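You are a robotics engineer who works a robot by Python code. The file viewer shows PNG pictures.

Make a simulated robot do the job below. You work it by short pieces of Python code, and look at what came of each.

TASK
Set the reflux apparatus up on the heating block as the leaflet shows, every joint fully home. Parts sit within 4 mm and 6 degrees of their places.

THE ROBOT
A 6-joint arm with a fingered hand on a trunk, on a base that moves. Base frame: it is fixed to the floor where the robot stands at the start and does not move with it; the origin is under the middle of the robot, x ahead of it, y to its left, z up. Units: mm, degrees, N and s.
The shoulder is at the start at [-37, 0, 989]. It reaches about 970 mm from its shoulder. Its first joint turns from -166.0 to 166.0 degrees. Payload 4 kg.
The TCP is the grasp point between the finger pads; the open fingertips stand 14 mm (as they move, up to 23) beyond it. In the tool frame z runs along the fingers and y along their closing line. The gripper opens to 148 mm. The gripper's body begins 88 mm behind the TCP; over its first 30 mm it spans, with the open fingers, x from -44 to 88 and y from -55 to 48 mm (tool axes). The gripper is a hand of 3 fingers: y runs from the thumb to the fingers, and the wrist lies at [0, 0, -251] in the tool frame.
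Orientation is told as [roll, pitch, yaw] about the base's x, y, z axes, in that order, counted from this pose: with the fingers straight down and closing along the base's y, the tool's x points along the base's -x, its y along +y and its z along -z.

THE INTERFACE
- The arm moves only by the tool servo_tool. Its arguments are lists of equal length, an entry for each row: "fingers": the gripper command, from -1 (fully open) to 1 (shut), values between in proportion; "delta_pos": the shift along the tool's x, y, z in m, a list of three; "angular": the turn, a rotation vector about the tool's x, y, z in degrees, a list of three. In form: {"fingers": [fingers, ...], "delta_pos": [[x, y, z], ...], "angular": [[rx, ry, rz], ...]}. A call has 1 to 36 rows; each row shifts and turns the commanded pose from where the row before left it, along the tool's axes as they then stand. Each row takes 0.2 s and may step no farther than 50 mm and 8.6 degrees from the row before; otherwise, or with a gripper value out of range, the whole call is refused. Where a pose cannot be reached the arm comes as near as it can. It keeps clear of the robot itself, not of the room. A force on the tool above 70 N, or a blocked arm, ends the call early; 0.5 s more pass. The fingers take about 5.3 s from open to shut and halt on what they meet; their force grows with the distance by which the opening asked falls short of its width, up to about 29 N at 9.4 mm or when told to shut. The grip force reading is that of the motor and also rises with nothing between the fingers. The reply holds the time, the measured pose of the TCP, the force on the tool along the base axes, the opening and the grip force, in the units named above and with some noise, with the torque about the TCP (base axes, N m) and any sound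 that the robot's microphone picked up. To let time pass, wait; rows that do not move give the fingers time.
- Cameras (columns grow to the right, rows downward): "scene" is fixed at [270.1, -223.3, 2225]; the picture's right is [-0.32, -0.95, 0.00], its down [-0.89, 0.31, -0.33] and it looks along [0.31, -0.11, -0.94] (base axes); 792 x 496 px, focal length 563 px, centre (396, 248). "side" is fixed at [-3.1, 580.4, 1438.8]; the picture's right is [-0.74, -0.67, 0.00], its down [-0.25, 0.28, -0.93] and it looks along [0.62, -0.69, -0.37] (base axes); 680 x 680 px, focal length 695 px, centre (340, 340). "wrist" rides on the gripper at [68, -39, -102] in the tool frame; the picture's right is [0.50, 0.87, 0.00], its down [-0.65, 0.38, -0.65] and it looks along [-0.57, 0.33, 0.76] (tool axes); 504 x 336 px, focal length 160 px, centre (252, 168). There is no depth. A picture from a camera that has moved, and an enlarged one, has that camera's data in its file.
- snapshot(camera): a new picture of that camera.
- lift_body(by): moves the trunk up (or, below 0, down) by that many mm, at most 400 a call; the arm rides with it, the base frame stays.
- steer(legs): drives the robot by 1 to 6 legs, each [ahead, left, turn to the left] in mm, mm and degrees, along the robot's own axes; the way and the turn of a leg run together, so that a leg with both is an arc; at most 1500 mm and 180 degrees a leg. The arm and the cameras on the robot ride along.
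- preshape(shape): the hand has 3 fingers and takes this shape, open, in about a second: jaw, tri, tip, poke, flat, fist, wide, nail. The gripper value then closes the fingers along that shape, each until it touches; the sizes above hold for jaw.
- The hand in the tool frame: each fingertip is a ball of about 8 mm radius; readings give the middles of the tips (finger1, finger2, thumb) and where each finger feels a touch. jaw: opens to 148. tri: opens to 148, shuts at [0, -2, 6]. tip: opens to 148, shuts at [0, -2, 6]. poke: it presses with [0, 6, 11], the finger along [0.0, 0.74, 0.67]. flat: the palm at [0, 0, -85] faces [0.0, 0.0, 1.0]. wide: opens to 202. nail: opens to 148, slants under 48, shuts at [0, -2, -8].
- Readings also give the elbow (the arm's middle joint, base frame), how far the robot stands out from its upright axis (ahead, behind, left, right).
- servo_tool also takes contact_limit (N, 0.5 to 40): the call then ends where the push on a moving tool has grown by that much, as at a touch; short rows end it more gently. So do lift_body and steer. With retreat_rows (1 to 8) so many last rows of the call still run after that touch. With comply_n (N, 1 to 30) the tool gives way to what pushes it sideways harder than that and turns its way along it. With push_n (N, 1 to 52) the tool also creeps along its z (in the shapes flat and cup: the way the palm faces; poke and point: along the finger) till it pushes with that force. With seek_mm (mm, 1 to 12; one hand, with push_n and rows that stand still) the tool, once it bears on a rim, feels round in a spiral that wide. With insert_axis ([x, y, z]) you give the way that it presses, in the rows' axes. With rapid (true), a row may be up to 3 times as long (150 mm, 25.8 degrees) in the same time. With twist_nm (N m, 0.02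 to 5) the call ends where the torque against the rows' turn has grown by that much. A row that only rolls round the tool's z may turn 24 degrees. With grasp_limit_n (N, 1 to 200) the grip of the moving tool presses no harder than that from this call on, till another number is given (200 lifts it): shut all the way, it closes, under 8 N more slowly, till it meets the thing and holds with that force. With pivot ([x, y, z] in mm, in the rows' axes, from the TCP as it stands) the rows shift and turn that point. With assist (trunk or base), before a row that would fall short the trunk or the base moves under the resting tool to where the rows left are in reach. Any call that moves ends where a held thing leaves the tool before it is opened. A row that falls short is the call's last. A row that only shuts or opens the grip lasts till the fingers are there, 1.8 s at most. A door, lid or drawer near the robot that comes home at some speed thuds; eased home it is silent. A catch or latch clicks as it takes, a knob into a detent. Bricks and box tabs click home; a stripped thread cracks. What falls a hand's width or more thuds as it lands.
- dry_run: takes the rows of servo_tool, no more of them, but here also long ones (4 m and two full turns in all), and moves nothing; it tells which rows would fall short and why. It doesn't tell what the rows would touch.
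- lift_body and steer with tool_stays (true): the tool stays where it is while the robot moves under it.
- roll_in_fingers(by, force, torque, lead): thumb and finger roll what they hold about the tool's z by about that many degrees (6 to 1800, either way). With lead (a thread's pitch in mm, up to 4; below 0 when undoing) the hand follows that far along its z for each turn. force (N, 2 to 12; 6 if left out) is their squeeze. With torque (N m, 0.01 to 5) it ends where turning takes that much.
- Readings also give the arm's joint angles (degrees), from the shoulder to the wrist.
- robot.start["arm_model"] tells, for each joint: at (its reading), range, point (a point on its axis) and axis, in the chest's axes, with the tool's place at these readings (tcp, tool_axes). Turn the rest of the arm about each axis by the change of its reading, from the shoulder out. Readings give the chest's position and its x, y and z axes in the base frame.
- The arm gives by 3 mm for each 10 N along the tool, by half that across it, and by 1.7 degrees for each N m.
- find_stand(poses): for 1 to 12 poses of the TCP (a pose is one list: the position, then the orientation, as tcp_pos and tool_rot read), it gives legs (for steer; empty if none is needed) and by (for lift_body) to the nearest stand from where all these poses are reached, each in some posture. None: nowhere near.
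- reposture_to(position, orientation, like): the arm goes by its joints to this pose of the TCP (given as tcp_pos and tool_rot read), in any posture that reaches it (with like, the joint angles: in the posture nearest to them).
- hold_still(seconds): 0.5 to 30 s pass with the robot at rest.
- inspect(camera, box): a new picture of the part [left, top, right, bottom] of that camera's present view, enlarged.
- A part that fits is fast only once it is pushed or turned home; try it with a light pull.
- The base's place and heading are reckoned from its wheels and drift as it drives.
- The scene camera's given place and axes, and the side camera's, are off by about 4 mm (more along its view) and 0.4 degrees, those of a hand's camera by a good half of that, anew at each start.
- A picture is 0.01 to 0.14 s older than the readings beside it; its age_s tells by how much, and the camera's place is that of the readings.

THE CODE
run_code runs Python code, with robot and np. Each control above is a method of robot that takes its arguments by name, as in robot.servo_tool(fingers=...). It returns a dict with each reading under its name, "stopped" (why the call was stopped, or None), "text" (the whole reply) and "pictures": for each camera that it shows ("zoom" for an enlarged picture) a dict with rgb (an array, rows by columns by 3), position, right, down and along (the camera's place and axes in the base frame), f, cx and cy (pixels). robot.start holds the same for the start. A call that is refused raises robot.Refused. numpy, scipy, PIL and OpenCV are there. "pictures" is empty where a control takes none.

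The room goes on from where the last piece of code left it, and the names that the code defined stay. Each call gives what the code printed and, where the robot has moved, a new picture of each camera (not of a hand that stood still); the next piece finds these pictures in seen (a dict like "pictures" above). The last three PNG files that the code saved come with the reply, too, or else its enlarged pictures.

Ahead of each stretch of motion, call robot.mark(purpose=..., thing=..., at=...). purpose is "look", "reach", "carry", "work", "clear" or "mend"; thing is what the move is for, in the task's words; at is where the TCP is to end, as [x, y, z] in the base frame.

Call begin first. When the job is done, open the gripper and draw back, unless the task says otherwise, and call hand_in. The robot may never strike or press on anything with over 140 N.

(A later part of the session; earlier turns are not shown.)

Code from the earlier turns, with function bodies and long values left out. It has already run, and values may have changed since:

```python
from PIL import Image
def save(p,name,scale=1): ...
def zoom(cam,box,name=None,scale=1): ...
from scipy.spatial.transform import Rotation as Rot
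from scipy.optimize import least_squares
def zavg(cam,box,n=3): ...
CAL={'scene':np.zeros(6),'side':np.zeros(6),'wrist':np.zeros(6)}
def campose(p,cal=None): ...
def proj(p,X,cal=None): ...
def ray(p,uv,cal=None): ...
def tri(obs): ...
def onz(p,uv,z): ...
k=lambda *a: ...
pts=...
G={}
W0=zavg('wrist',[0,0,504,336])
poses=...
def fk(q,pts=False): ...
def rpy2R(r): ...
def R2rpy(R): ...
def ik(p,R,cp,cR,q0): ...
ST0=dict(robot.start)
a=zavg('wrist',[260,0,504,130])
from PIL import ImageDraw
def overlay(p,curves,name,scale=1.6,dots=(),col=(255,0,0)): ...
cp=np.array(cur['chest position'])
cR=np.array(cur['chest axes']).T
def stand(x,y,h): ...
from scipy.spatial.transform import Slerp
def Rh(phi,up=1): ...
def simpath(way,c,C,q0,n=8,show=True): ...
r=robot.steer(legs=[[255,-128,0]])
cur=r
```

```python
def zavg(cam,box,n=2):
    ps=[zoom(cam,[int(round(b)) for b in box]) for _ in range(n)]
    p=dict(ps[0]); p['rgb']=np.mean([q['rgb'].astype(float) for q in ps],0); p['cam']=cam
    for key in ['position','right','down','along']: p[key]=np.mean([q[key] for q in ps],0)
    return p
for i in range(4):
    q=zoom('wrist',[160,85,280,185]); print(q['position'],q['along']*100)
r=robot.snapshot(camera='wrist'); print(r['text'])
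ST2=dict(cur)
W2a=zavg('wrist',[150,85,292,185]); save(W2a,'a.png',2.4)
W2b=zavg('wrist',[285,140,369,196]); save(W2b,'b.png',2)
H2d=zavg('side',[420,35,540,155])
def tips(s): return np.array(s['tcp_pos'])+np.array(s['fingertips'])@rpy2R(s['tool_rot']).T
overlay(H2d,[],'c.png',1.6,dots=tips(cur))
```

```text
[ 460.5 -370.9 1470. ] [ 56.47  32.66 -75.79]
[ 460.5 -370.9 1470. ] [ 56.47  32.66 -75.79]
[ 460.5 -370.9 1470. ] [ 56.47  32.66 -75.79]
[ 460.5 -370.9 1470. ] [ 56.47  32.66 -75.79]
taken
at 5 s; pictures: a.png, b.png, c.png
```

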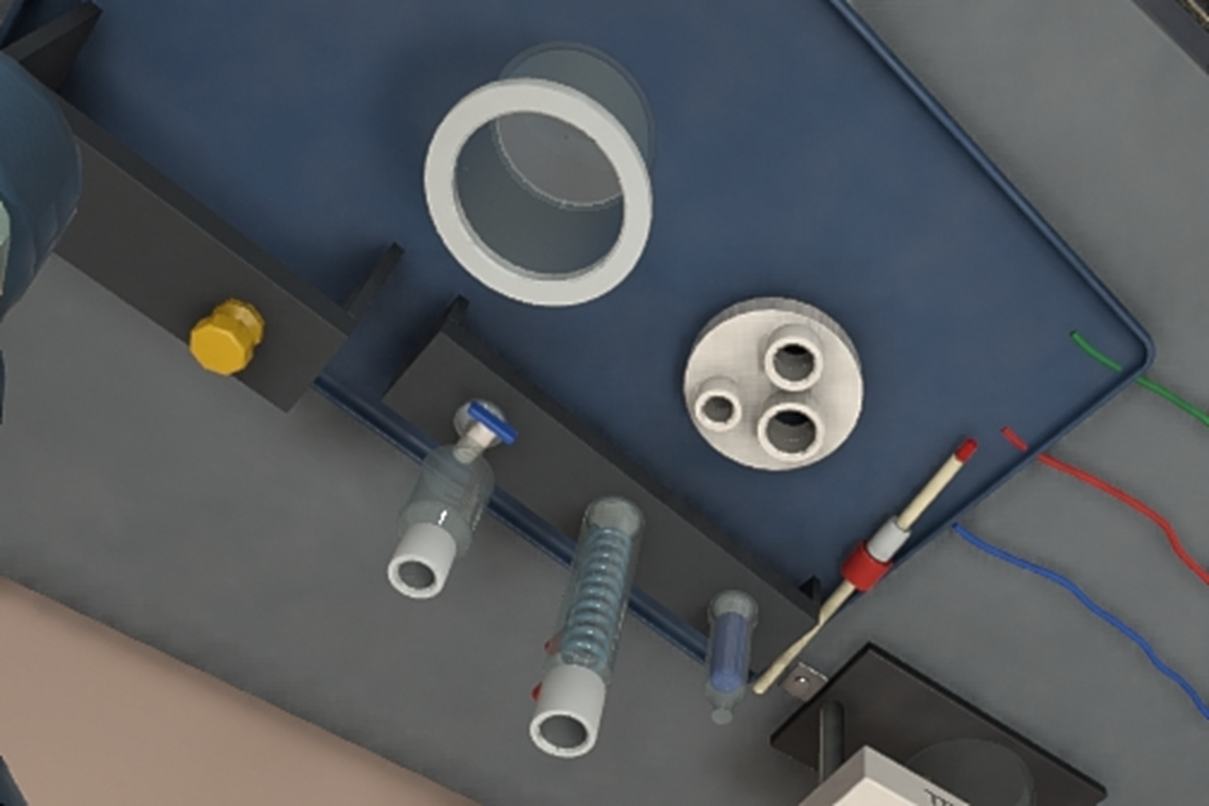

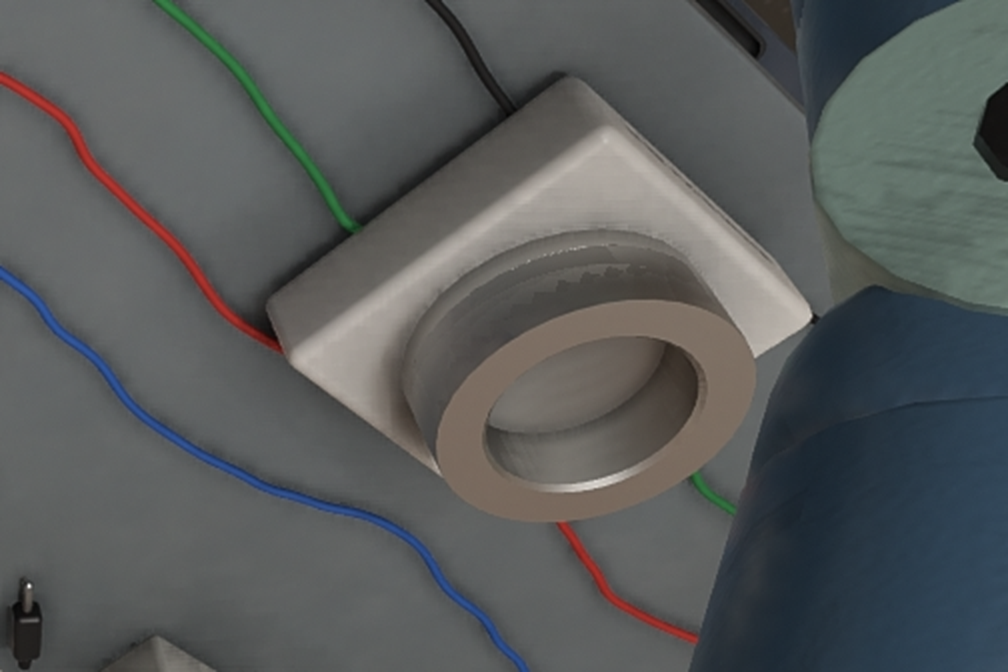

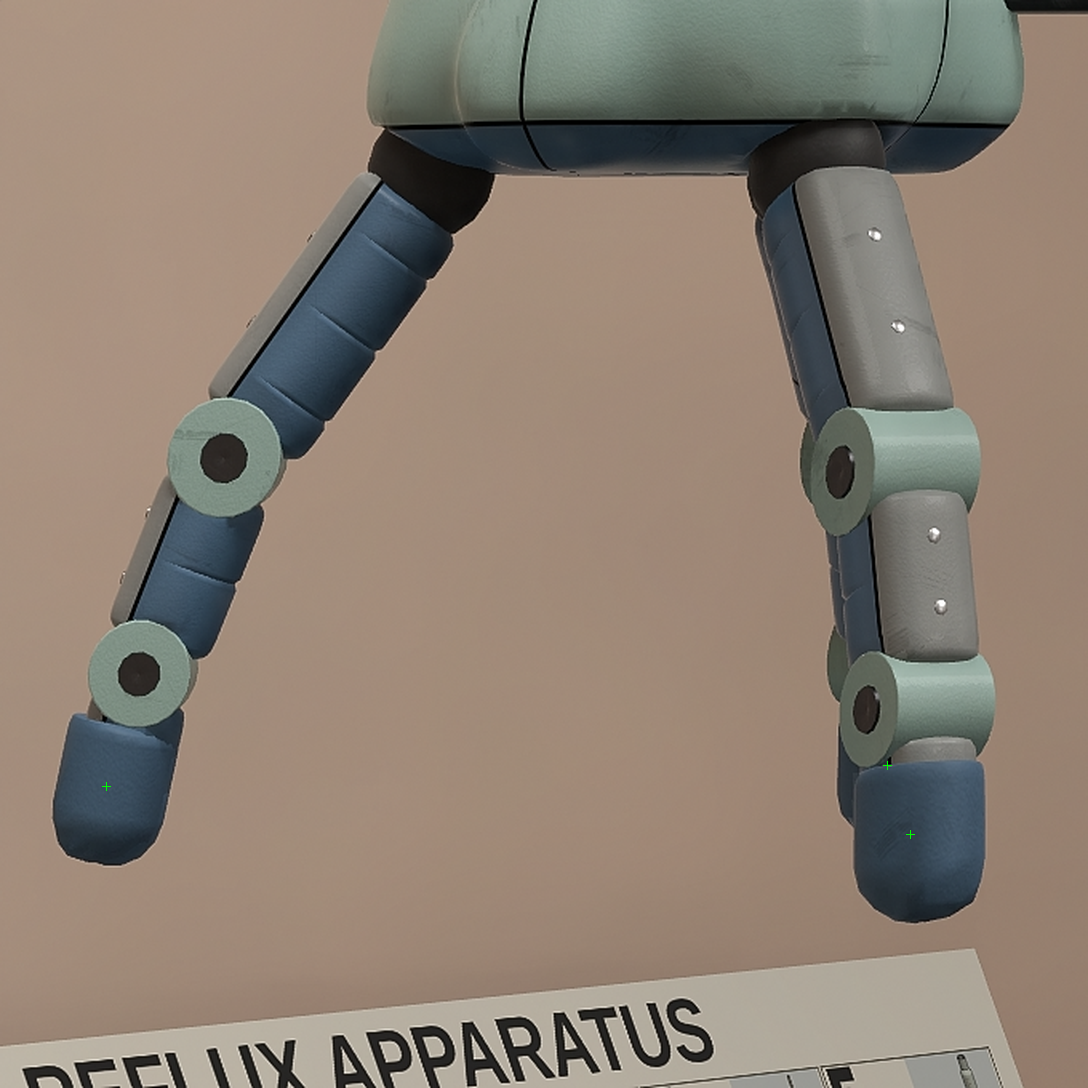

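```python
from scipy.ndimage import map_coordinates, gaussian_filter
def circ(c,r,a0=0,a1=360,n=73):
    t=np.radians(np.linspace(a0,a1,n)); return np.c_[c[0]+r*np.cos(t),c[1]+r*np.sin(t),np.full(n,c[2])]
def snap(p,c,r,pol,w=1.5,chan=(1/3,1/3,1/3),fixr=False,arc=None,its=3):
    g=gaussian_filter(p['rgb'].astype(float)@np.array(chan),0.7); c=np.array(c,float)
    o,_=campose(p); az=np.degrees(np.arctan2(o[1]-c[1],o[0]-c[0]))
    t=np.radians(np.arange(0,360,3.) if arc is None else az+np.arange(arc[0],arc[1],3.))
    for it in range(its):
        s=np.linspace(-w,w,41); P=[];Wt=[]
        for a in t:
            d=np.array([np.cos(a),np.sin(a),0]); X=c+(r+s)[:,None]*d; uv=proj(p,X)
            if uv.min()<1 or uv[:,0].max()>g.shape[1]-1 or uv[:,1].max()>g.shape[0]-1: continue
            v=map_coordinates(g,[uv[:,1]-.5,uv[:,0]-.5],order=1); dv=gaussian_filter(np.gradient(v),2)*pol; i=np.argmax(dv)
            if 0<i<40 and dv[i]>0: P.append(X[i]);Wt.append(dv[i])
        P=np.array(P);Wt=np.array(Wt);Wt=np.minimum(Wt/np.percentile(Wt,60),1)
        f=lambda x:(np.hypot(P[:,0]-x[0],P[:,1]-x[1])-(r if fixr else x[2]))*Wt
        x=least_squares(f,[c[0],c[1],r],loss='cauchy',f_scale=0.15).x
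        c[:2]=x[:2]
        if not fixr: r=x[2]
        w=max(w*0.7,0.8)
    return c,r,np.median(np.abs(f(x))),len(P)
OBS=[]
def addc(name,p,uv,r,pol,z=None,**kw):
    z=G[name][2] if z is None else z
    c=onz(p,uv,z) if uv is not None else G[name]
    c,rr,e,n=snap(p,c,r,pol,**kw); u=proj(p,c)[0]; OBS.append((name,p,u)); print(name,p['cam'],c,round(rr,2),round(e,2),n, '' if uv is None else (u-uv).round(1)); return c,rr
w2={'vessel':(539,194),'big':(791,430),'mid':(794,363),'small':(716,410),'cond':(562,732),'funnel':(416,576),'dry':(722,716),'stop':(219,346),'th_top':(757,690),'th_bulb':(971,441),'rack2FL':(347,335),'rack2BL':(287,412),'rackFR':(444,333)}
for n,uv in w2.items(): pts[n].append((W2a,np.array(uv)/2.4))
pts['block'].append((W2b,np.array([596,414])/2))
RC={'vessel':(33,1),'big':(12.3,1),'mid':(9.7,1),'small':(7.3,1),'cond':(10,1),'funnel':(7.5,1)}
for n,o in pts.items():
    for p,uv in o:
        if n=='vessel': addc(n,p,uv,43,-1,w=2,arc=(85,275))
        elif n=='block': addc(n,p,uv,55,-1,w=3,chan=(1,0,-1))
        elif n in RC: addc(n,p,uv,*RC[n])
        else: OBS.append((n,p,uv))
```

```text
vessel scene [ 688.89 -373.11  968.58] 43.09 0.05 64 [-0.  -1.2]
vessel side [ 680.36 -376.07  968.58] 42.8 0.07 63 [-0.2 -1.2]
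vessel wrist [ 687.04 -382.07  968.58] 43.37 0.09 63 [-0.2  3.1]
big scene [ 755.03 -226.59  920.94] 12.22 0.05 120 [0.8 0.7]
big side [ 745.79 -228.82  920.94] 13.32 0.05 110 [0.2 0.5]
big wrist [ 753.59 -236.57  920.94] 12.16 0.14 117 [0.2 0.8]
mid scene [ 722.36 -242.85  920.46] 9.73 0.07 120 [0.2 0.8]
mid side [ 713.72 -245.48  920.46] 10.79 0.06 110 [0.6 0.3]
mid wrist [ 720.95 -252.54  920.46] 9.66 0.13 109 [0.2 0. ]
small scene [ 762.1  -262.4   920.18] 7.18 0.05 120 [0.2 2.2]
small side [ 751.83 -263.68  920.18] 6.88 0.15 113 [-0.5  2.4]
small wrist [ 760.36 -272.28  920.18] 7.14 0.17 111 [ 1.3 -0.3]
cond scene [ 842.43 -280.79 1080.24] 9.82 0.08 120 [0.3 0.6]
cond side [ 830.62 -282.16 1080.24] 10.8 0.07 113 [-0.2  0.1]
cond wrist [ 841.04 -290.39 1080.24] 9.69 0.16 115 [0.8 0.1]
funnel scene [ 821.89 -358.42 1047.61] 7.33 0.08 120 [0. 1.]
funnel side [ 811.01 -360.35 1047.61] 8.32 0.07 107 [0.3 0. ]
funnel wrist [ 820.33 -368.16 1047.61] 7.26 0.1 114 [ 0.1 -0.3]
block scene [692.82 187.35 963.67] 54.89 0.07 115 [ 0.3 -0.7]
block side [684.96 182.15 963.67] 54.19 0.07 119 [ 1.7 -2.5]
block wrist [693.2  175.85 963.67] 54.71 0.1 118 [-1.3  1.5]
at 5 s; pictures: none, as the robot has not moved
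```

```python
KN=[(H2d,np.array([109,811])/1.6,tips(ST2)[1],1.0),(H2d,np.array([920,859])/1.6,tips(ST2)[0],1.0)]
LEV=[['big','mid','small'],['rackFL','rackFR','rackBL'],['rack2FL','rack2FR','rack2BL','rack2BR'],['foot','foot2','foot3']]
CIRC={'vessel','big','mid','small','cond','funnel','block'}
def BA(show=True):
    names=sorted({o[0] for o in OBS}); ix={n:i for i,n in enumerate(names)}; cams=['scene','side','wrist']
    keys=sorted({tuple(np.round(o[1]['position'],1)) for o in OBS if o[1]['cam']=='wrist'}); kx={k_:i for i,k_ in enumerate(keys)}
    n0=18+6*len(keys)
    x0=np.r_[np.concatenate([CAL[c] for c in cams]),np.zeros(6*len(keys)),np.concatenate([G[n] for n in names])]
    pre=[]
    for n,p,uv in OBS:
        o,R=campose(p,np.zeros(6)); pre.append((ix[n],cams.index(p['cam']),kx[tuple(np.round(p['position'],1))] if p['cam']=='wrist' else -1,o,R,[(uv[0]-p['cx'])/p['f'],(uv[1]-p['cy'])/p['f']],0.2 if n in CIRC else 0.5))
    pi,ci,wi,O,RR,UV,SG=[np.array(v) for v in zip(*pre)]
    def f(x,parts=False):
        cal=x[:18].reshape(3,6); wp=np.vstack([x[18:n0].reshape(-1,6),np.zeros(6)]); X=x[n0:].reshape(-1,3)
        cc=cal[ci]+wp[wi]
        Y=Rot.from_rotvec(np.radians(cc[:,3:])).inv().apply(np.einsum('ni,nij->nj',X[pi]-O,RR)-cc[:,:3])
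        d=np.c_[UV,np.ones(len(UV))];d/=np.linalg.norm(d,axis=1)[:,None]
        e=np.cross(Y,d)
        if parts: return e
        res=[(e/SG[:,None]).ravel()]
        for p,uv,Xk,s in KN:
            o,dd=ray(p,uv,cal[cams.index(p['cam'])]); res.append(np.cross(Xk-o,dd)/s)
        for g in LEV:
            z=np.array([X[ix[n],2] for n in g]); res.append((z-z.mean())/0.1)
        res+= [cal[0]/[8,8,8,.4,.4,.4],cal[1]/[8,5,8,.4,.4,.4],cal[2]/[1.5,1.5,2,.2,.2,.2],(wp[:-1]/[.3,.3,.3,.06,.06,.06]).ravel()]
        return np.concatenate(res)
    s=least_squares(f,x0,loss='soft_l1',f_scale=2); x=s.x
    for i,c in enumerate(cams): CAL[c]=x[6*i:6*i+6]
    for n in names: G[n]=x[n0+3*ix[n]:n0+3*ix[n]+3]
    sd=np.sqrt(np.diag(np.linalg.pinv(s.jac.T@s.jac))); e=np.linalg.norm(f(x,True),axis=1)
    print(CAL,'rms',np.sqrt(np.mean(e**2)).round(2)); print('bad',[(o[0],o[1]['cam'],round(v,1)) for o,v in zip(OBS,e) if v>0.9])
    print('known',[round(float(np.linalg.norm(np.cross(Xk-ray(p,uv)[0],ray(p,uv)[1]))),1) for p,uv,Xk,s_ in KN])
    if show:
        for n in names: print(n,G[n],sd[n0+3*ix[n]:n0+3*ix[n]+3])
BA()
```

```text
{'scene': array([4.01, 2.06, 3.44, 0.15, 0.24, 0.24]), 'side': array([-0.01, -0.67,  1.56,  0.2 , -0.04, -0.01]), 'wrist': array([ 0.03, -0.06,  0.52, -0.01, -0.04, -0.07])} rms 0.38
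bad [('stop', 'scene', np.float64(0.9)), ('stop', 'wrist', np.float64(1.2)), ('rackFR', 'wrist', np.float64(1.0)), ('rack2FL', 'scene', np.float64(1.0))]
known [0.5, 0.5]
big [ 754.21 -236.88  920.69] [2.21 1.94 2.62]
block [693.99 176.52 961.99] [2.48 2.83 2.51]
cond [ 840.   -290.78 1081.57] [2.31 1.9  1.96]
dry [ 861.76 -213.72 1009.66] [2.55 2.01 2.35]
foot [ 776.68 -435.55  885.  ] [2.41 2.3  2.96]
foot2 [ 738.73 -574.94  885.  ] [2.35 2.71 2.96]
foot3 [ 786.1  -400.76  885.01] [2.44 2.22 2.96]
funnel [ 819.13 -368.21 1049.44] [2.27 2.   2.12]
mid [ 721.33 -252.96  920.69] [2.08 1.9  2.61]
rack2BL [ 825.94 -443.09  974.61] [2.48 2.27 2.53]
rack2BR [ 786.49 -587.82  974.61] [2.41 2.7  2.53]
rack2FL [ 777.43 -430.04  974.61] [2.26 2.18 2.53]
rack2FR [ 738.43 -574.62  974.6 ] [2.21 2.6  2.53]
rackBL [ 896.4  -182.07  925.13] [2.87 2.17 2.75]
rackFL [ 848.36 -169.2   925.12] [2.65 2.11 2.75]
rackFR [ 785.38 -399.79  925.14] [2.33 2.22 2.74]
small [ 760.73 -272.54  920.57] [2.23 1.95 2.62]
stop [ 792.08 -469.94 1000.09] [2.35 2.3  2.46]
th_bulb [ 727.57 -147.87  893.85] [2.25 2.03 2.8 ]
th_top [ 930.18 -166.7   897.44] [3.05 2.25 3.  ]
vessel [ 686.57 -382.33  970.57] [1.89 1.94 2.36]
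at 5 s; pictures: none, as the robot has not moved
```

```python
GR=-1.0
def w2g(w): return float(np.clip(1-2*w/148,-1,1))
def pose(s=None):
    s=s or cur; return np.array(s['tcp_pos'],float),rpy2R(s['tool_rot'])
def Rz_(yaw): return rpy2R([0,0,yaw])
def plan(way,v=40,w=7.5,blend=25,start=None,nmin=2):
    P=[start or pose()]+[(np.array(p,float),R) for p,R in way]
    L=[max(np.linalg.norm(b[0]-a[0])/v,np.degrees(Rot.from_matrix(a[1].T@b[1]).magnitude())/w,1e-3) for a,b in zip(P[:-1],P[1:])]
    S=np.r_[0,np.cumsum(L)];T=S[-1]; sl=Slerp(S,Rot.from_matrix([p[1] for p in P])); X=np.array([p[0] for p in P])
    lin=lambda s:np.array([np.interp(s,S,X[:,j]) for j in range(3)])
    def at(s):
        for i in range(1,len(P)-1):
            h=min(blend/v,L[i-1]/2,L[i]/2)
            if abs(s-S[i])<h:
                u=(s-S[i]+h)/(2*h); return (1-u)**2*lin(S[i]-h)+2*u*(1-u)*X[i]+u*u*lin(S[i]+h)
        return lin(s)
    n=nmin
    while True:
        i=np.arange(n); pr=np.minimum(1,np.minimum(i+1,n-i)/3.)
        if pr.sum()>=T: break
        n+=1
    ss=np.minimum(np.cumsum(pr)/pr.sum()*T,T)
    return [P[0]]+[(at(s),sl(s).as_matrix()) for s in ss]
def torows(path):
    dp=[];an=[]
    for (p0,Ra),(p1,Rb) in zip(path[:-1],path[1:]):
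        dp.append((Ra.T@(p1-p0)/1000).tolist()); an.append(np.degrees(Rot.from_matrix(Ra.T@Rb).as_rotvec()).tolist())
    return dp,an
SKIP=('elbow','trunk','robot x','stands','chest axes','shape')
def brief(r): print(' | '.join(l for l in r['text'].split('\n') if not l.startswith(SKIP)))
def check(path,show=False):
    c=np.array(cur['chest position']);C=np.array(cur['chest axes']).T;q=np.array(cur['joint angles']);o=[]
    for p,R in path: q,e=ik(p,R,c,C,q);o.append(np.r_[q,e])
    o=np.array(o)
    if show: print(o.round(0))
    return o
def go(way,grip=None,hold=0,v=40,w=7.5,blend=25,gfrom=0,start=None,nmin=2,**kw):
    global cur,GR
    path=plan(way,v,w,blend,start,nmin); o=check(path); assert o[:,7].max()<2,o.round(0)
    path+= [path[-1]]*hold
    dp,an=torows(path); g=[GR if (grip is None or i<gfrom) else grip for i in range(len(dp))]
    for i in range(0,len(dp),36):
        cur=robot.servo_tool(fingers=g[i:i+36],delta_pos=dp[i:i+36],angular=an[i:i+36],**kw); GR=g[min(i+35,len(g)-1)]
        if cur['stopped']: break
    brief(cur); return cur
def fingers(g,n=3,**kw):
    global cur,GR
    cur=robot.servo_tool(fingers=[g]*n,delta_pos=[[0,0,0]]*n,angular=[[0,0,0]]*n,**kw); GR=g; brief(cur); return cur
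robot.mark(purpose='reach',thing='reaction vessel',at=[686,-382,958])
r=go([([686.5,-382.3,1030],Rz_(-45))],grip=w2g(118),hold=1)
```

```text
time_s: 7.8 | tcp_pos: [687.5, -383.5, 1029.2] | tool_rot: [0.4, 0.0, -45.1] | ft_force: [0.1, 0.2, -0.5] | wrist_torque: [-0.03, 0.0, -0.04] | grip_width: 115.5 | finger_force: 0.0 | fingertips: [[56.9, 33.5, 6.3], [-56.8, 34.0, 5.2], [-0.5, -67.3, 6.0]] | joint angles: [30.6, 26.1, 0.0, 97.9, 3.6, 51.7, -77.6] | joints allow a turn about the tool's z of: [250.0, -90.0] | chest position: [209.2, -125.7, 1163.1]
at 8 s; pictures: scene, wrist, side
```

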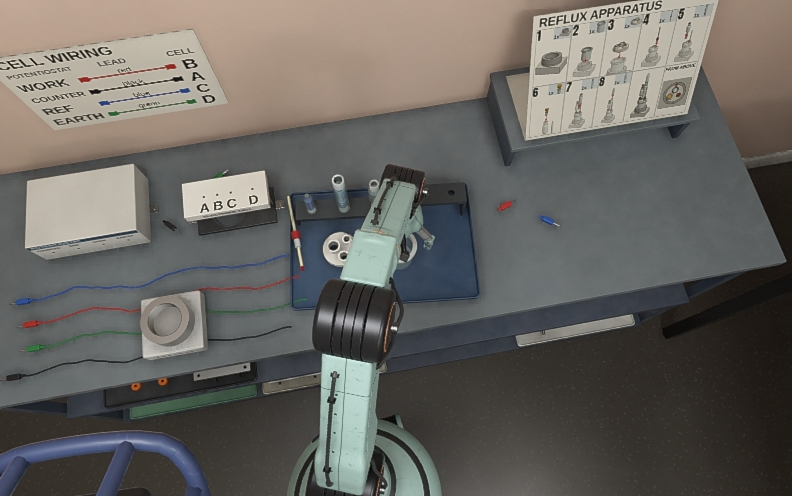

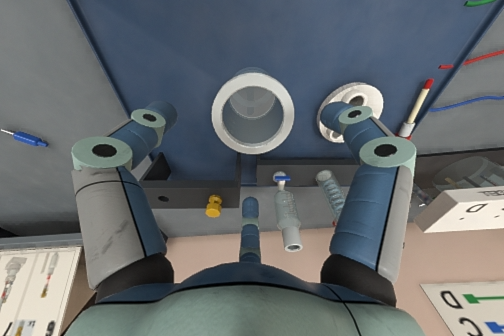

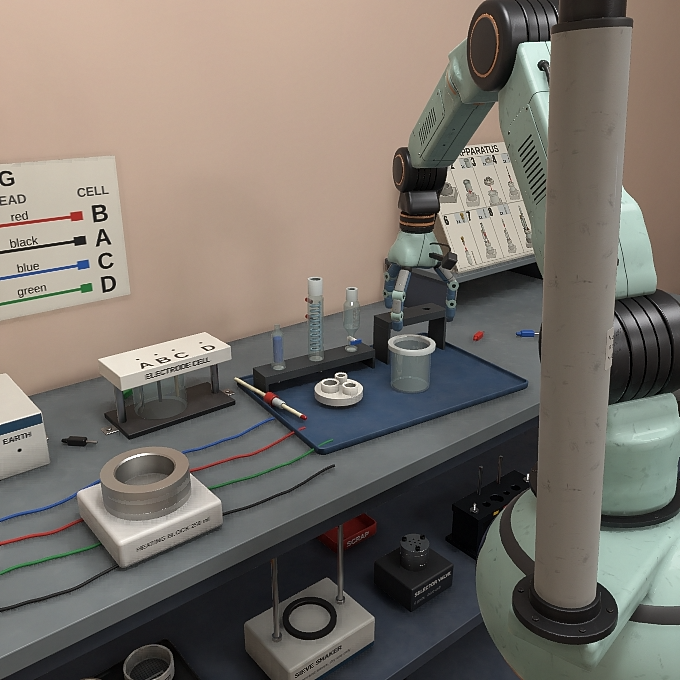

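```python
def full(cam):
    p=dict(robot.snapshot(camera=cam)['pictures'][cam]);p['cam']=cam;return p
SZ={'scene':(792,496),'side':(680,680),'wrist':(504,336)}
def look(cam,X,half=60,n=2):
    p=full(cam);u,v=proj(p,np.array(X,float))[0];o,R=campose(p);d=(np.array(X)-o)@R[:,2]
    W_,H_=SZ[cam];h=min(max(half*p['f']/d,H_/12),H_/2);w_=h*W_/H_
    u=np.clip(u,w_,W_-w_);v=np.clip(v,h,H_-h)
    return zavg(cam,[u-w_,v-h,u+w_,v+h],n)
ST3=dict(cur)
W3a=look('wrist',G['vessel'],60);c,rr=addc('vessel',W3a,None,43,-1,w=4,arc=(85,275),its=5)
overlay(W3a,[circ(c,rr)],'a.png',2)
W3b=look('wrist',G['funnel']-[0,20,50],90);overlay(W3b,[circ(G['funnel'],11.3)],'b.png',2.4,dots=[G[n] for n in ['rack2FL','rack2BL','rackFR','stop']])
H3d=look('side',G['vessel']+[0,0,20],110);overlay(H3d,[circ(G['vessel'],43),circ(G['vessel']-[0,0,8],43),circ(G['vessel']-[0,0,86],36)],'c.png',1.6,dots=tips(cur))
```

```text
vessel wrist [ 684.7  -382.64  970.57] 43.13 0.04 64
at 8 s; pictures: a.png, b.png, c.png
```

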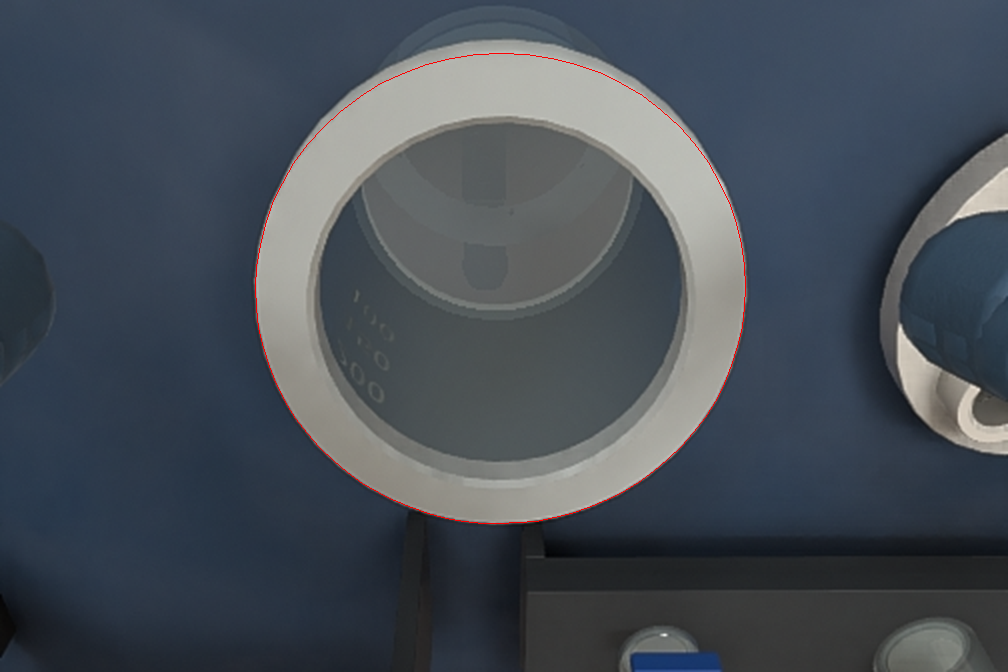

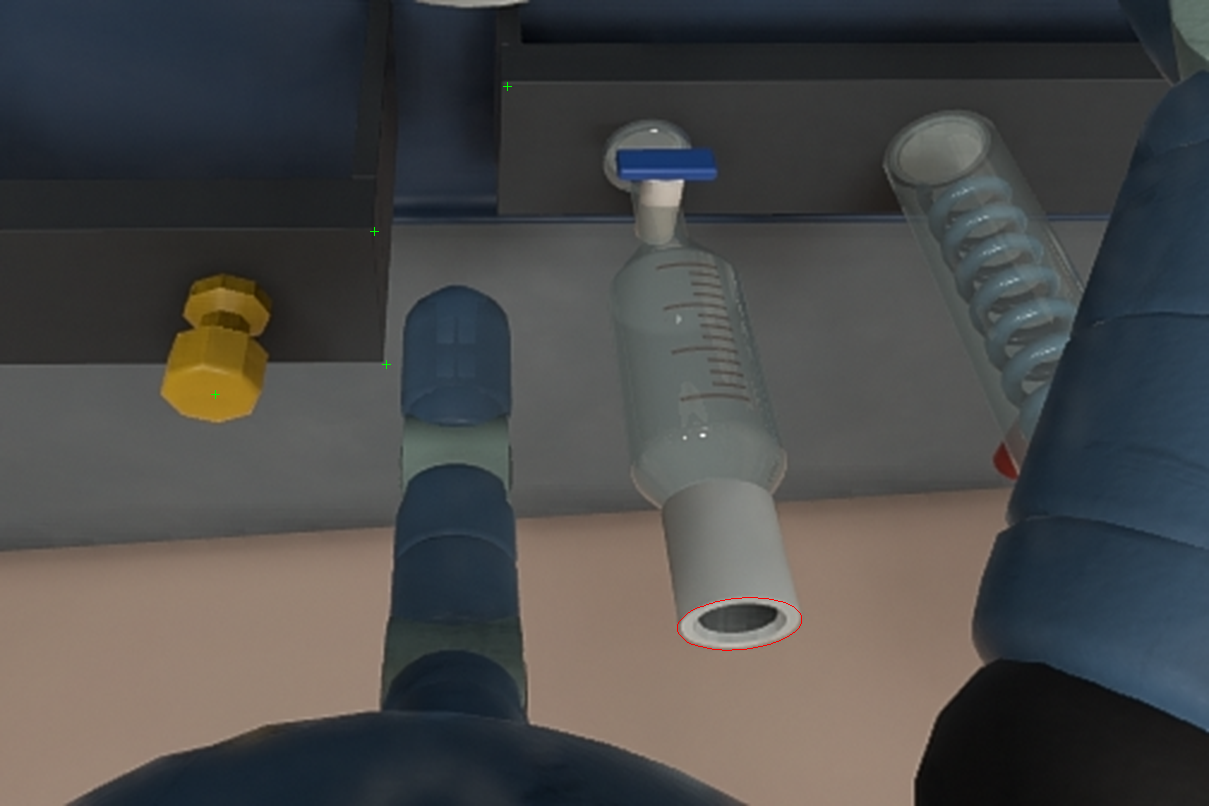

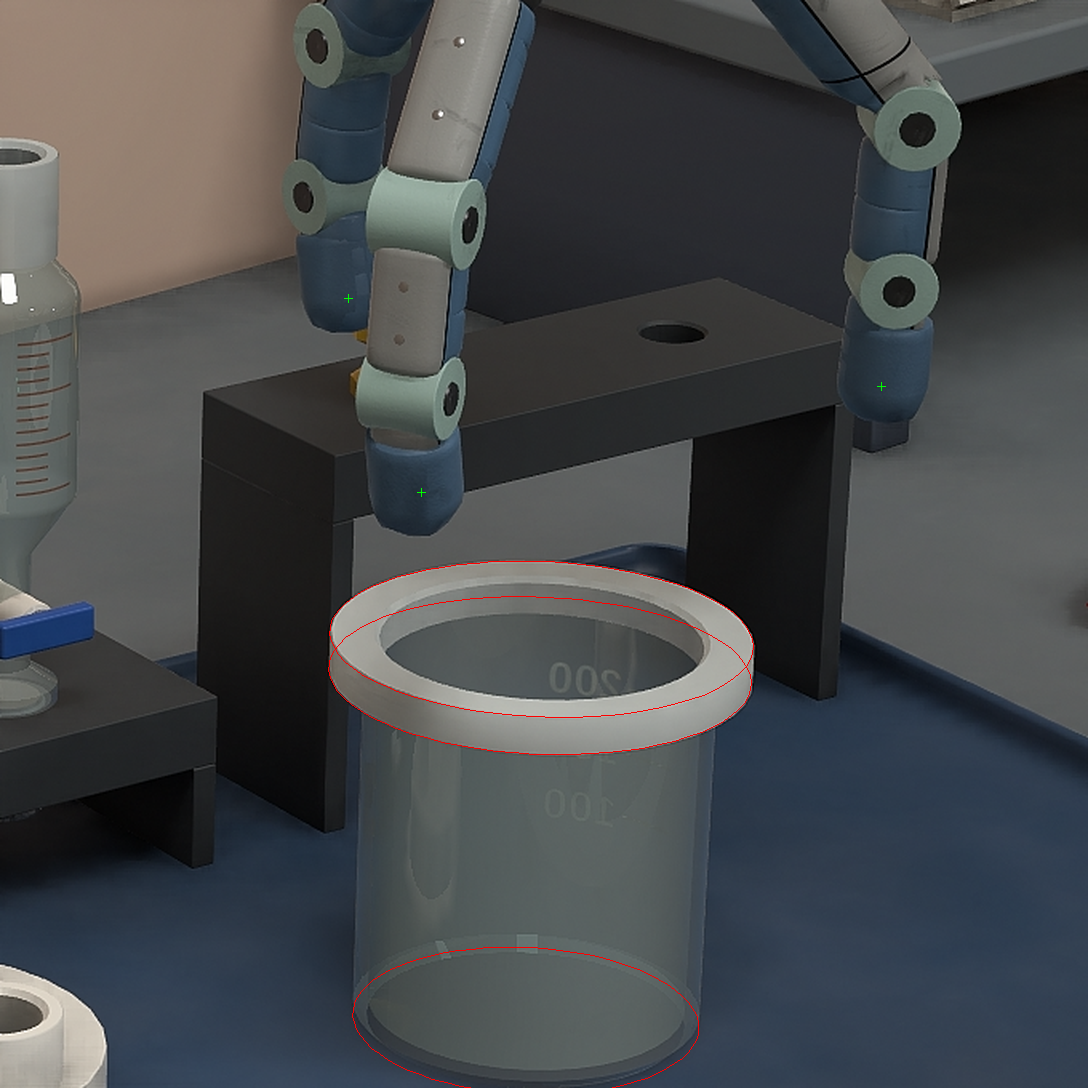

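```python
addc('funnel',W3b,None,7.3,1,w=3)
for n,uv in {'rack2FL':(374,228),'rack2BL':(385,361),'rackFR':(502,81),'stop':(213,392)}.items(): OBS.append((n,W3b,np.array(uv)/2.4))
T=tips(ST3); KN+=[(H3d,np.array([416,489])/1.6,T[0],1.2),(H3d,np.array([885,379])/1.6,T[2],1.2),(H3d,np.array([341,291])/1.6,T[1],1.5)]
BA()
V=G['vessel'].copy()
r=go([([V[0],V[1],V[2]-2.5],Rz_(-45))],grip=w2g(106),v=25,hold=1)
```

```text
funnel wrist [ 816.39 -368.21 1049.44] 6.6 0.21 120 
{'scene': array([2.77, 1.4 , 3.44, 0.05, 0.28, 0.22]), 'side': array([-0.2 , -1.1 ,  0.41,  0.12, -0.01, -0.1 ]), 'wrist': array([ 0.83,  0.02,  0.73,  0.1 ,  0.01, -0.01])} rms 0.39
bad [('stop', 'wrist', np.float64(1.4)), ('rackFR', 'wrist', np.float64(1.4)), ('rack2FL', 'wrist', np.float64(0.9))]
known [0.6, 0.7, 0.5, 1.6, 1.2]
big [ 752.66 -236.13  920.02] [1.07 1.08 0.91]
block [692.53 177.26 961.34] [1.82 1.43 1.27]
cond [ 838.8  -290.   1080.68] [0.96 1.13 0.8 ]
dry [ 860.4  -212.95 1008.71] [1.22 1.23 1.03]
foot [ 775.06 -434.79  884.31] [1.1  1.24 1.04]
foot2 [ 737.16 -574.24  884.31] [1.14 1.35 1.04]
foot3 [ 784.46 -400.    884.32] [1.12 1.23 1.04]
funnel [ 817.86 -367.43 1048.59] [0.9  1.08 0.77]
mid [ 719.8  -252.21  920.02] [1.02 1.05 0.9 ]
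rack2BL [ 824.45 -442.16  973.98] [1.04 1.18 0.9 ]
rack2BR [ 785.03 -587.01  973.98] [1.12 1.31 0.9 ]
rack2FL [ 776.07 -429.07  973.98] [0.97 1.13 0.89]
rack2FR [ 737.02 -573.86  973.98] [1.06 1.25 0.9 ]
rackBL [ 894.85 -181.31  924.15] [1.42 1.33 1.04]
rackFL [ 846.86 -168.46  924.15] [1.35 1.27 1.04]
rackFR [ 783.92 -399.38  924.16] [1.04 1.17 1.03]
small [ 759.17 -271.79  919.89] [1.04 1.08 0.91]
stop [ 790.73 -469.06  999.57] [1.06 1.17 0.97]
th_bulb [ 725.97 -147.13  893.19] [1.27 1.17 1.17]
th_top [ 928.59 -165.95  896.33] [1.48 1.37 1.27]
vessel [ 685.1  -381.59  970.04] [0.83 0.97 0.78]
time_s: 9.2 | tcp_pos: [685.7, -381.0, 969.9] | tool_rot: [-0.3, 0.2, -45.2] | ft_force: [0.3, -0.4, 0.0] | wrist_torque: [0.01, 0.01, 0.0] | grip_width: 102.6 | finger_force: 0.0 | fingertips: [[52.4, 29.2, 6.2], [-51.9, 30.2, 6.2], [0.3, -60.9, 6.4]] | joint angles: [30.0, 31.2, 0.0, 100.8, 3.1, 44.0, -77.1] | joints allow a turn about the tool's z of: [250.0, -90.0] | chest position: [209.2, -125.8, 1163.1]
at 9 s; pictures: scene, wrist, side
```

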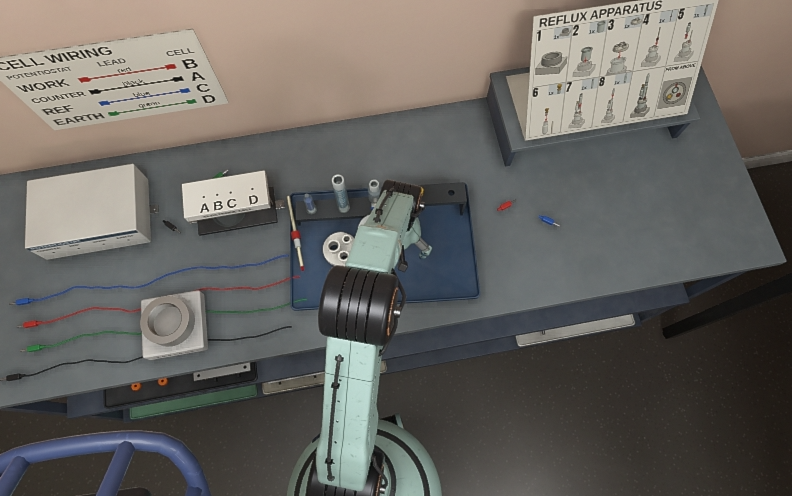

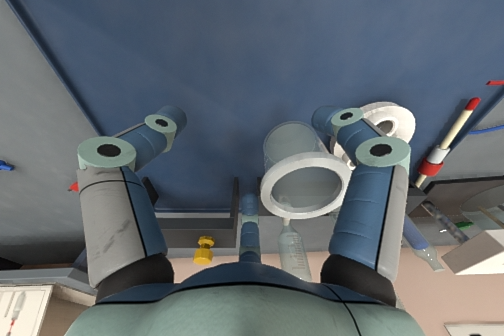

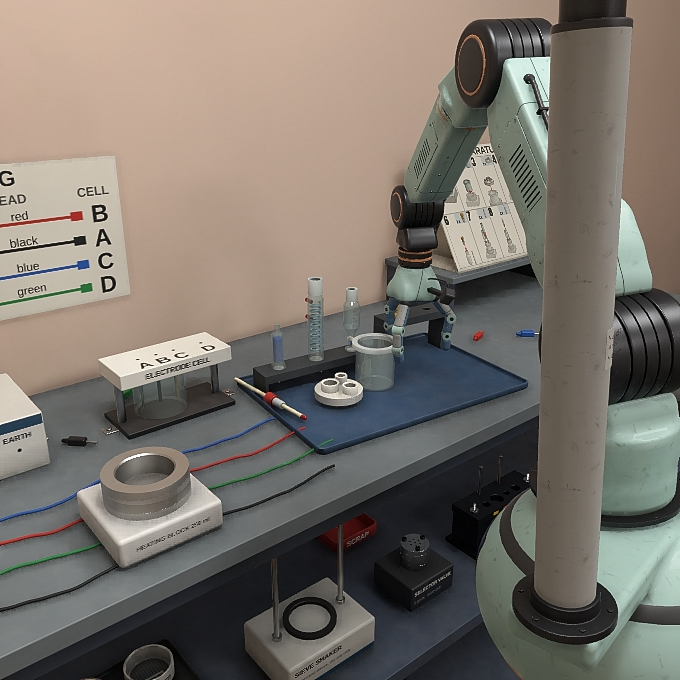

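```python
print(cur['text'])
G['vessel0']=G['vessel'].copy();CIRC.add('vessel0')
OBS[:]=[(('vessel0' if n=='vessel' else n),p,u) for n,p,u in OBS]
Wf=full('wrist');Df=full('side')
X,e=tri([(Wf,(308,185)),(Df,(375,342))]);print(X,e)
G['vessel']=np.r_[X[:2],G['vessel0'][2]]
W4=look('wrist',G['vessel'],75);D4=look('side',G['vessel']-[0,0,20],110)
c,rr,e,n=snap(W4,G['vessel'],43,-1,w=6,arc=(85,275),its=6);print(c,rr,e)
c2,rr2,e,n=snap(D4,G['vessel'],43,-1,w=6,arc=(85,275),its=6);print(c2,rr2,e)
overlay(W4,[circ(c,rr)],'a.png',2)
overlay(D4,[circ(c2,rr2),circ(G['big'],16.5),circ(G['mid'],14),circ(G['small'],11.3),circ(G['funnel'],11.3)],'b.png',1.6,dots=tips(cur))
```

```text
time_s: 9.2
tcp_pos: [685.7, -381.0, 969.9]
tool_rot: [-0.3, 0.2, -45.2]
ft_force: [0.3, -0.4, 0.0]
wrist_torque: [0.01, 0.01, 0.0]
grip_width: 102.6
finger_force: 0.0
shape: jaw
fingertips: [[52.4, 29.2, 6.2], [-51.9, 30.2, 6.2], [0.3, -60.9, 6.4]]
joint angles: [30.0, 31.2, 0.0, 100.8, 3.1, 44.0, -77.1]
elbow: [462.0, -238.0, 1441.7]
joints allow a turn about the tool's z of: [250.0, -90.0]
trunk travel left (down, up): [-307.0, 9.0]
robot x, y, heading: [247.0, -128.8, 0.2]
stands out: [516.0, 260.0, 349.0, 320.0]
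chest position: [209.2, -125.8, 1163.1]
chest axes: [[0.9963, 0.0002, -0.0859], [-0.0002, 1.0, 0.0], [0.0859, 0.0, 0.9963]]
[ 733.23 -338.23  968.74] [3.39422657732722, 3.3942265773275575]
[ 739.1  -342.07  970.04] 43.26502481879483 0.06893019852051907
[ 738.52 -343.28  970.04] 42.68772573231732 0.06397448529637215
at 9 s; pictures: a.png, b.png
```

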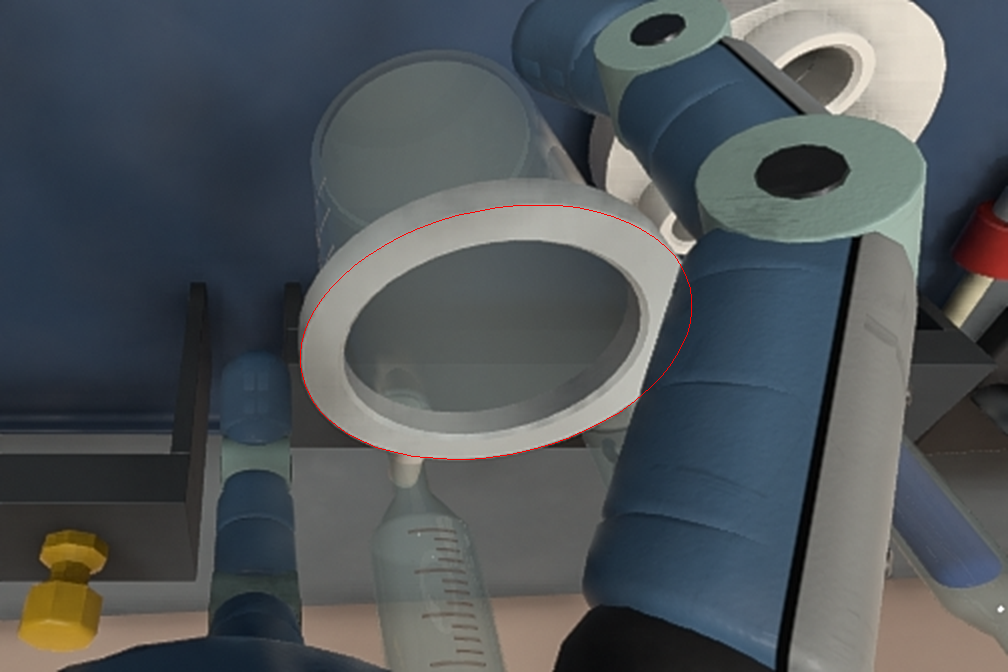

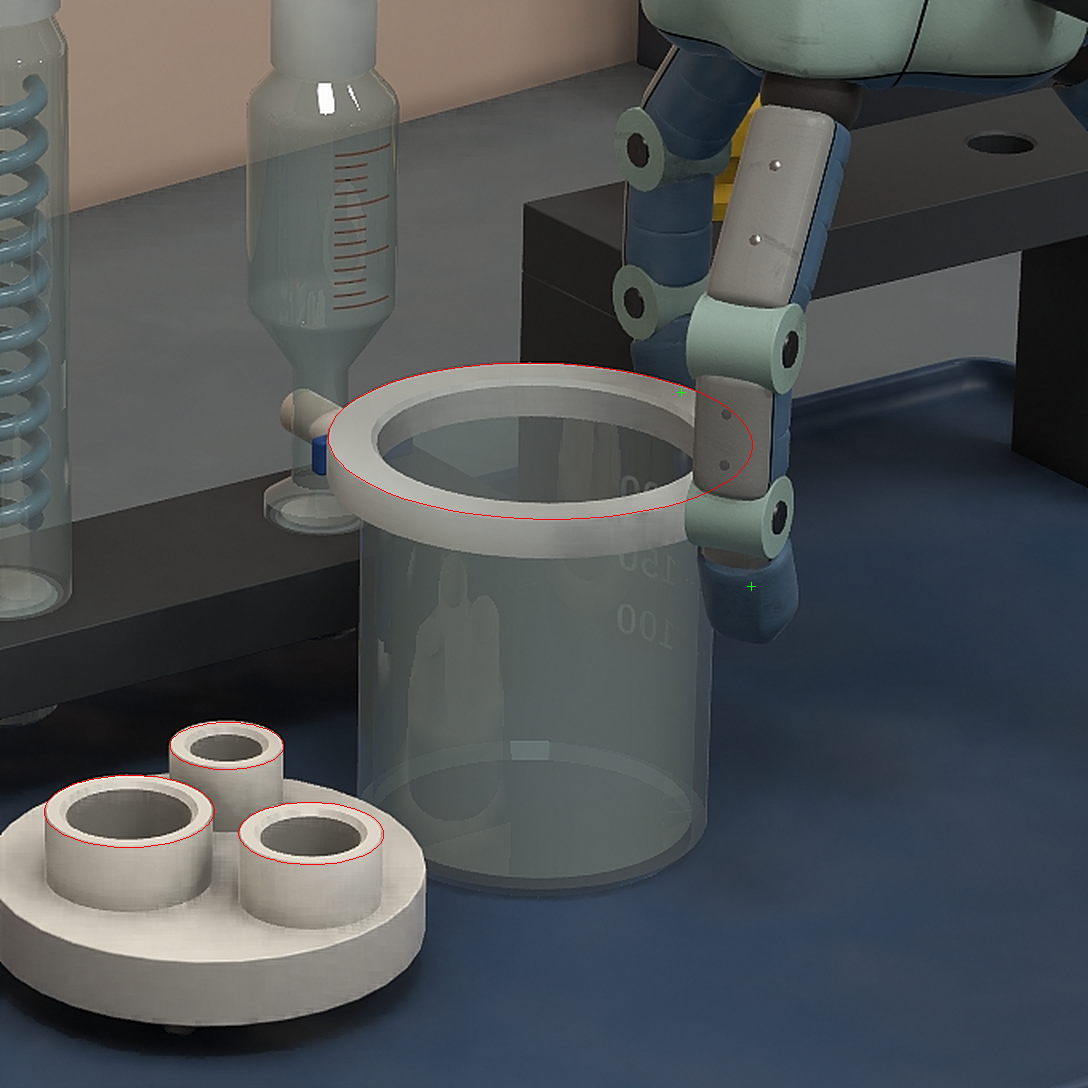

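```python
OBS+= [('vessel',W4,proj(W4,c)[0]),('vessel',D4,proj(D4,c2)[0])]
V=np.array([739,-342.4,970]);G['vessel']=V.copy()
robot.mark(purpose='mend',thing='reaction vessel',at=[739,-342,967])
p,R=pose()
r=go([([p[0]+3,p[1]+2,1002],Rz_(-48)),([V[0],V[1],1002],Rz_(-88)),([V[0],V[1],967],Rz_(-90))],v=22,blend=15,hold=1)
W5=look('wrist',V,75);D5=look('side',V-[0,0,20],110)
c,rr,e,n=snap(W5,V,43,-1,w=4,arc=(85,275),its=6);print(c,rr,e)
overlay(W5,[circ(c,rr)],'a.png',1.6)
```

```text
time_s: 12.0 | tcp_pos: [738.3, -341.4, 966.7] | tool_rot: [0.0, -0.3, -89.6] | ft_force: [-0.1, -0.3, -0.7] | wrist_torque: [0.02, 0.02, -0.02] | grip_width: 102.6 | finger_force: 0.1 | fingertips: [[52.4, 29.2, 6.2], [-51.9, 30.2, 6.2], [0.3, -60.9, 6.4]] | joint angles: [23.5, 34.7, 0.0, 94.2, 2.1, 46.5, -25.3] | joints allow a turn about the tool's z of: [190.0, -140.0] | chest position: [209.0, -125.7, 1163.1]
[ 736.59 -344.1   970.  ] 43.787437239233384 0.0699290492136484
at 12 s; pictures: scene, wrist, side, a.png
```

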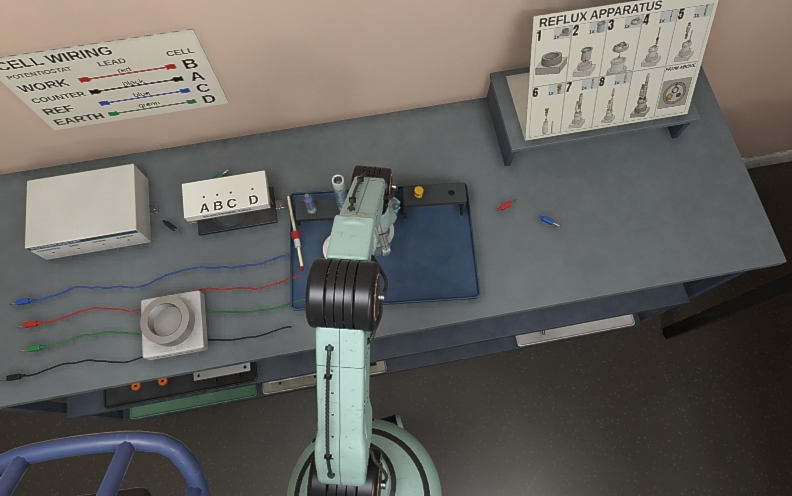

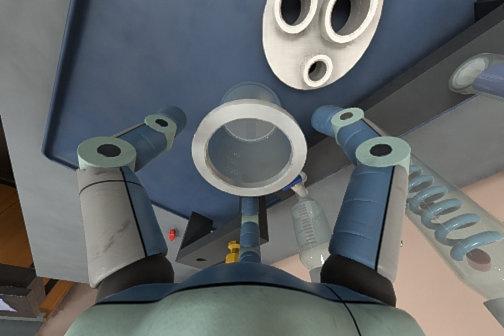

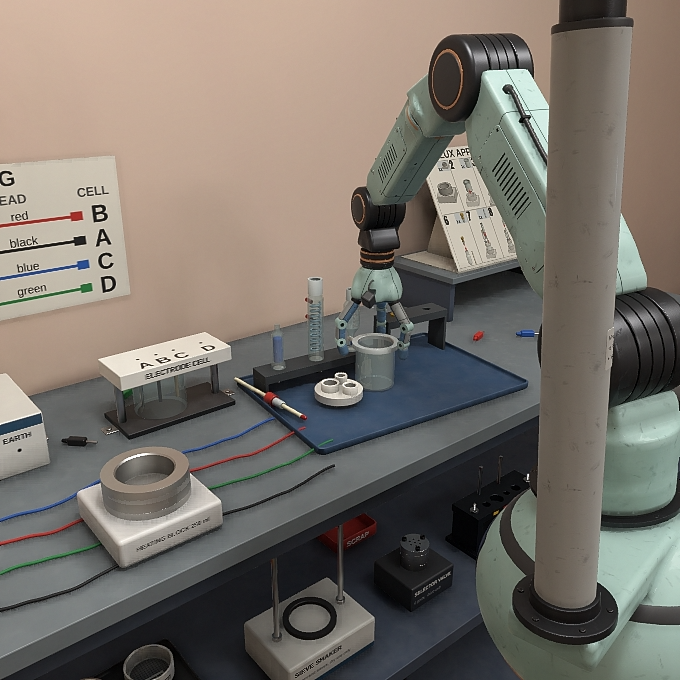

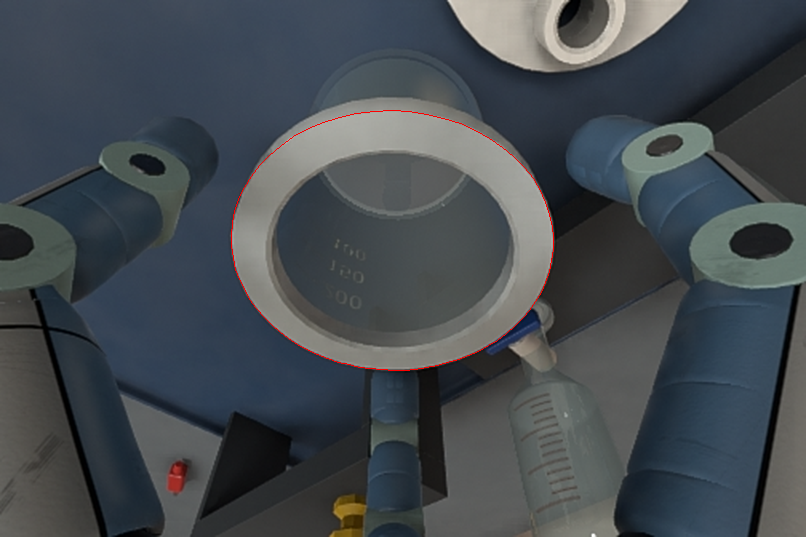

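```python
def camtool(p,s):
    o,R=campose(p,np.zeros(6));t,Rt=pose(s);return Rt.T@(o-t),Rt.T@R
for p_,s_ in [(W0,ST0),(W2a,ST2),(W3a,ST3),(W5,cur)]:
    a,B=camtool(p_,s_);print(a,(B*100).round(1).ravel())
W5b=look('wrist',G['small'],60)
r=fingers(1,n=1,grasp_limit_n=15)
W6=look('wrist',V,75);D6=look('side',V-[0,0,20],100)
c,rr,e,n=snap(W6,V,43,-1,w=4,arc=(85,275),its=6);print(c,rr,e)
c2,rr2,e,n=snap(D6,V,43,-1,w=4,arc=(85,275),its=6);print(c2,rr2,e)
overlay(D6,[circ(c2,rr2)],'a.png',1.3,dots=tips(cur))
```

```text
[  65.75  -39.48 -101.  ] [ 50.  -65.4 -56.8  86.6  37.8  32.7   0.1 -65.5  75.6]
[  67.88  -41.18 -103.01] [ 50.  -65.6 -56.6  86.6  37.7  32.8  -0.2 -65.4  75.6]
[  66.4   -39.14 -103.08] [ 50.  -65.4 -56.7  86.6  37.9  32.5   0.3 -65.4  75.6]
[  65.74  -39.44 -102.35] [ 50.  -65.3 -56.9  86.6  37.9  32.6   0.2 -65.6  75.5]
time_s: 14.1 | tcp_pos: [738.5, -341.5, 966.2] | tool_rot: [0.0, -0.3, -89.6] | ft_force: [-0.1, -0.1, 0.3] | mean force: [0.23, 0.01, 0.03] | wrist_torque: [0.02, 0.01, 0.0] | grip_width: 71.2 | finger_force: 14.9 | fingertips: [[37.1, 21.8, 4.9], [-35.2, 20.6, 5.5], [-0.3, -44.5, 5.0]] | touch: [[35.2, 21.5, 0.7], [-32.6, 18.8, 2.2], [0.3, -40.9, 0.2]] | joint angles: [23.5, 34.7, 0.0, 94.2, 2.1, 46.5, -25.3] | joints allow a turn about the tool's z of: [190.0, -140.0] | chest position: [209.2, -125.7, 1163.1]
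[ 739.1  -349.75  970.  ] 41.08906339930154 0.08661388550901557
[ 739.24 -342.26  970.  ] 43.62780644001052 0.11694158343852479
at 14 s; pictures: scene, wrist, side, a.png
```

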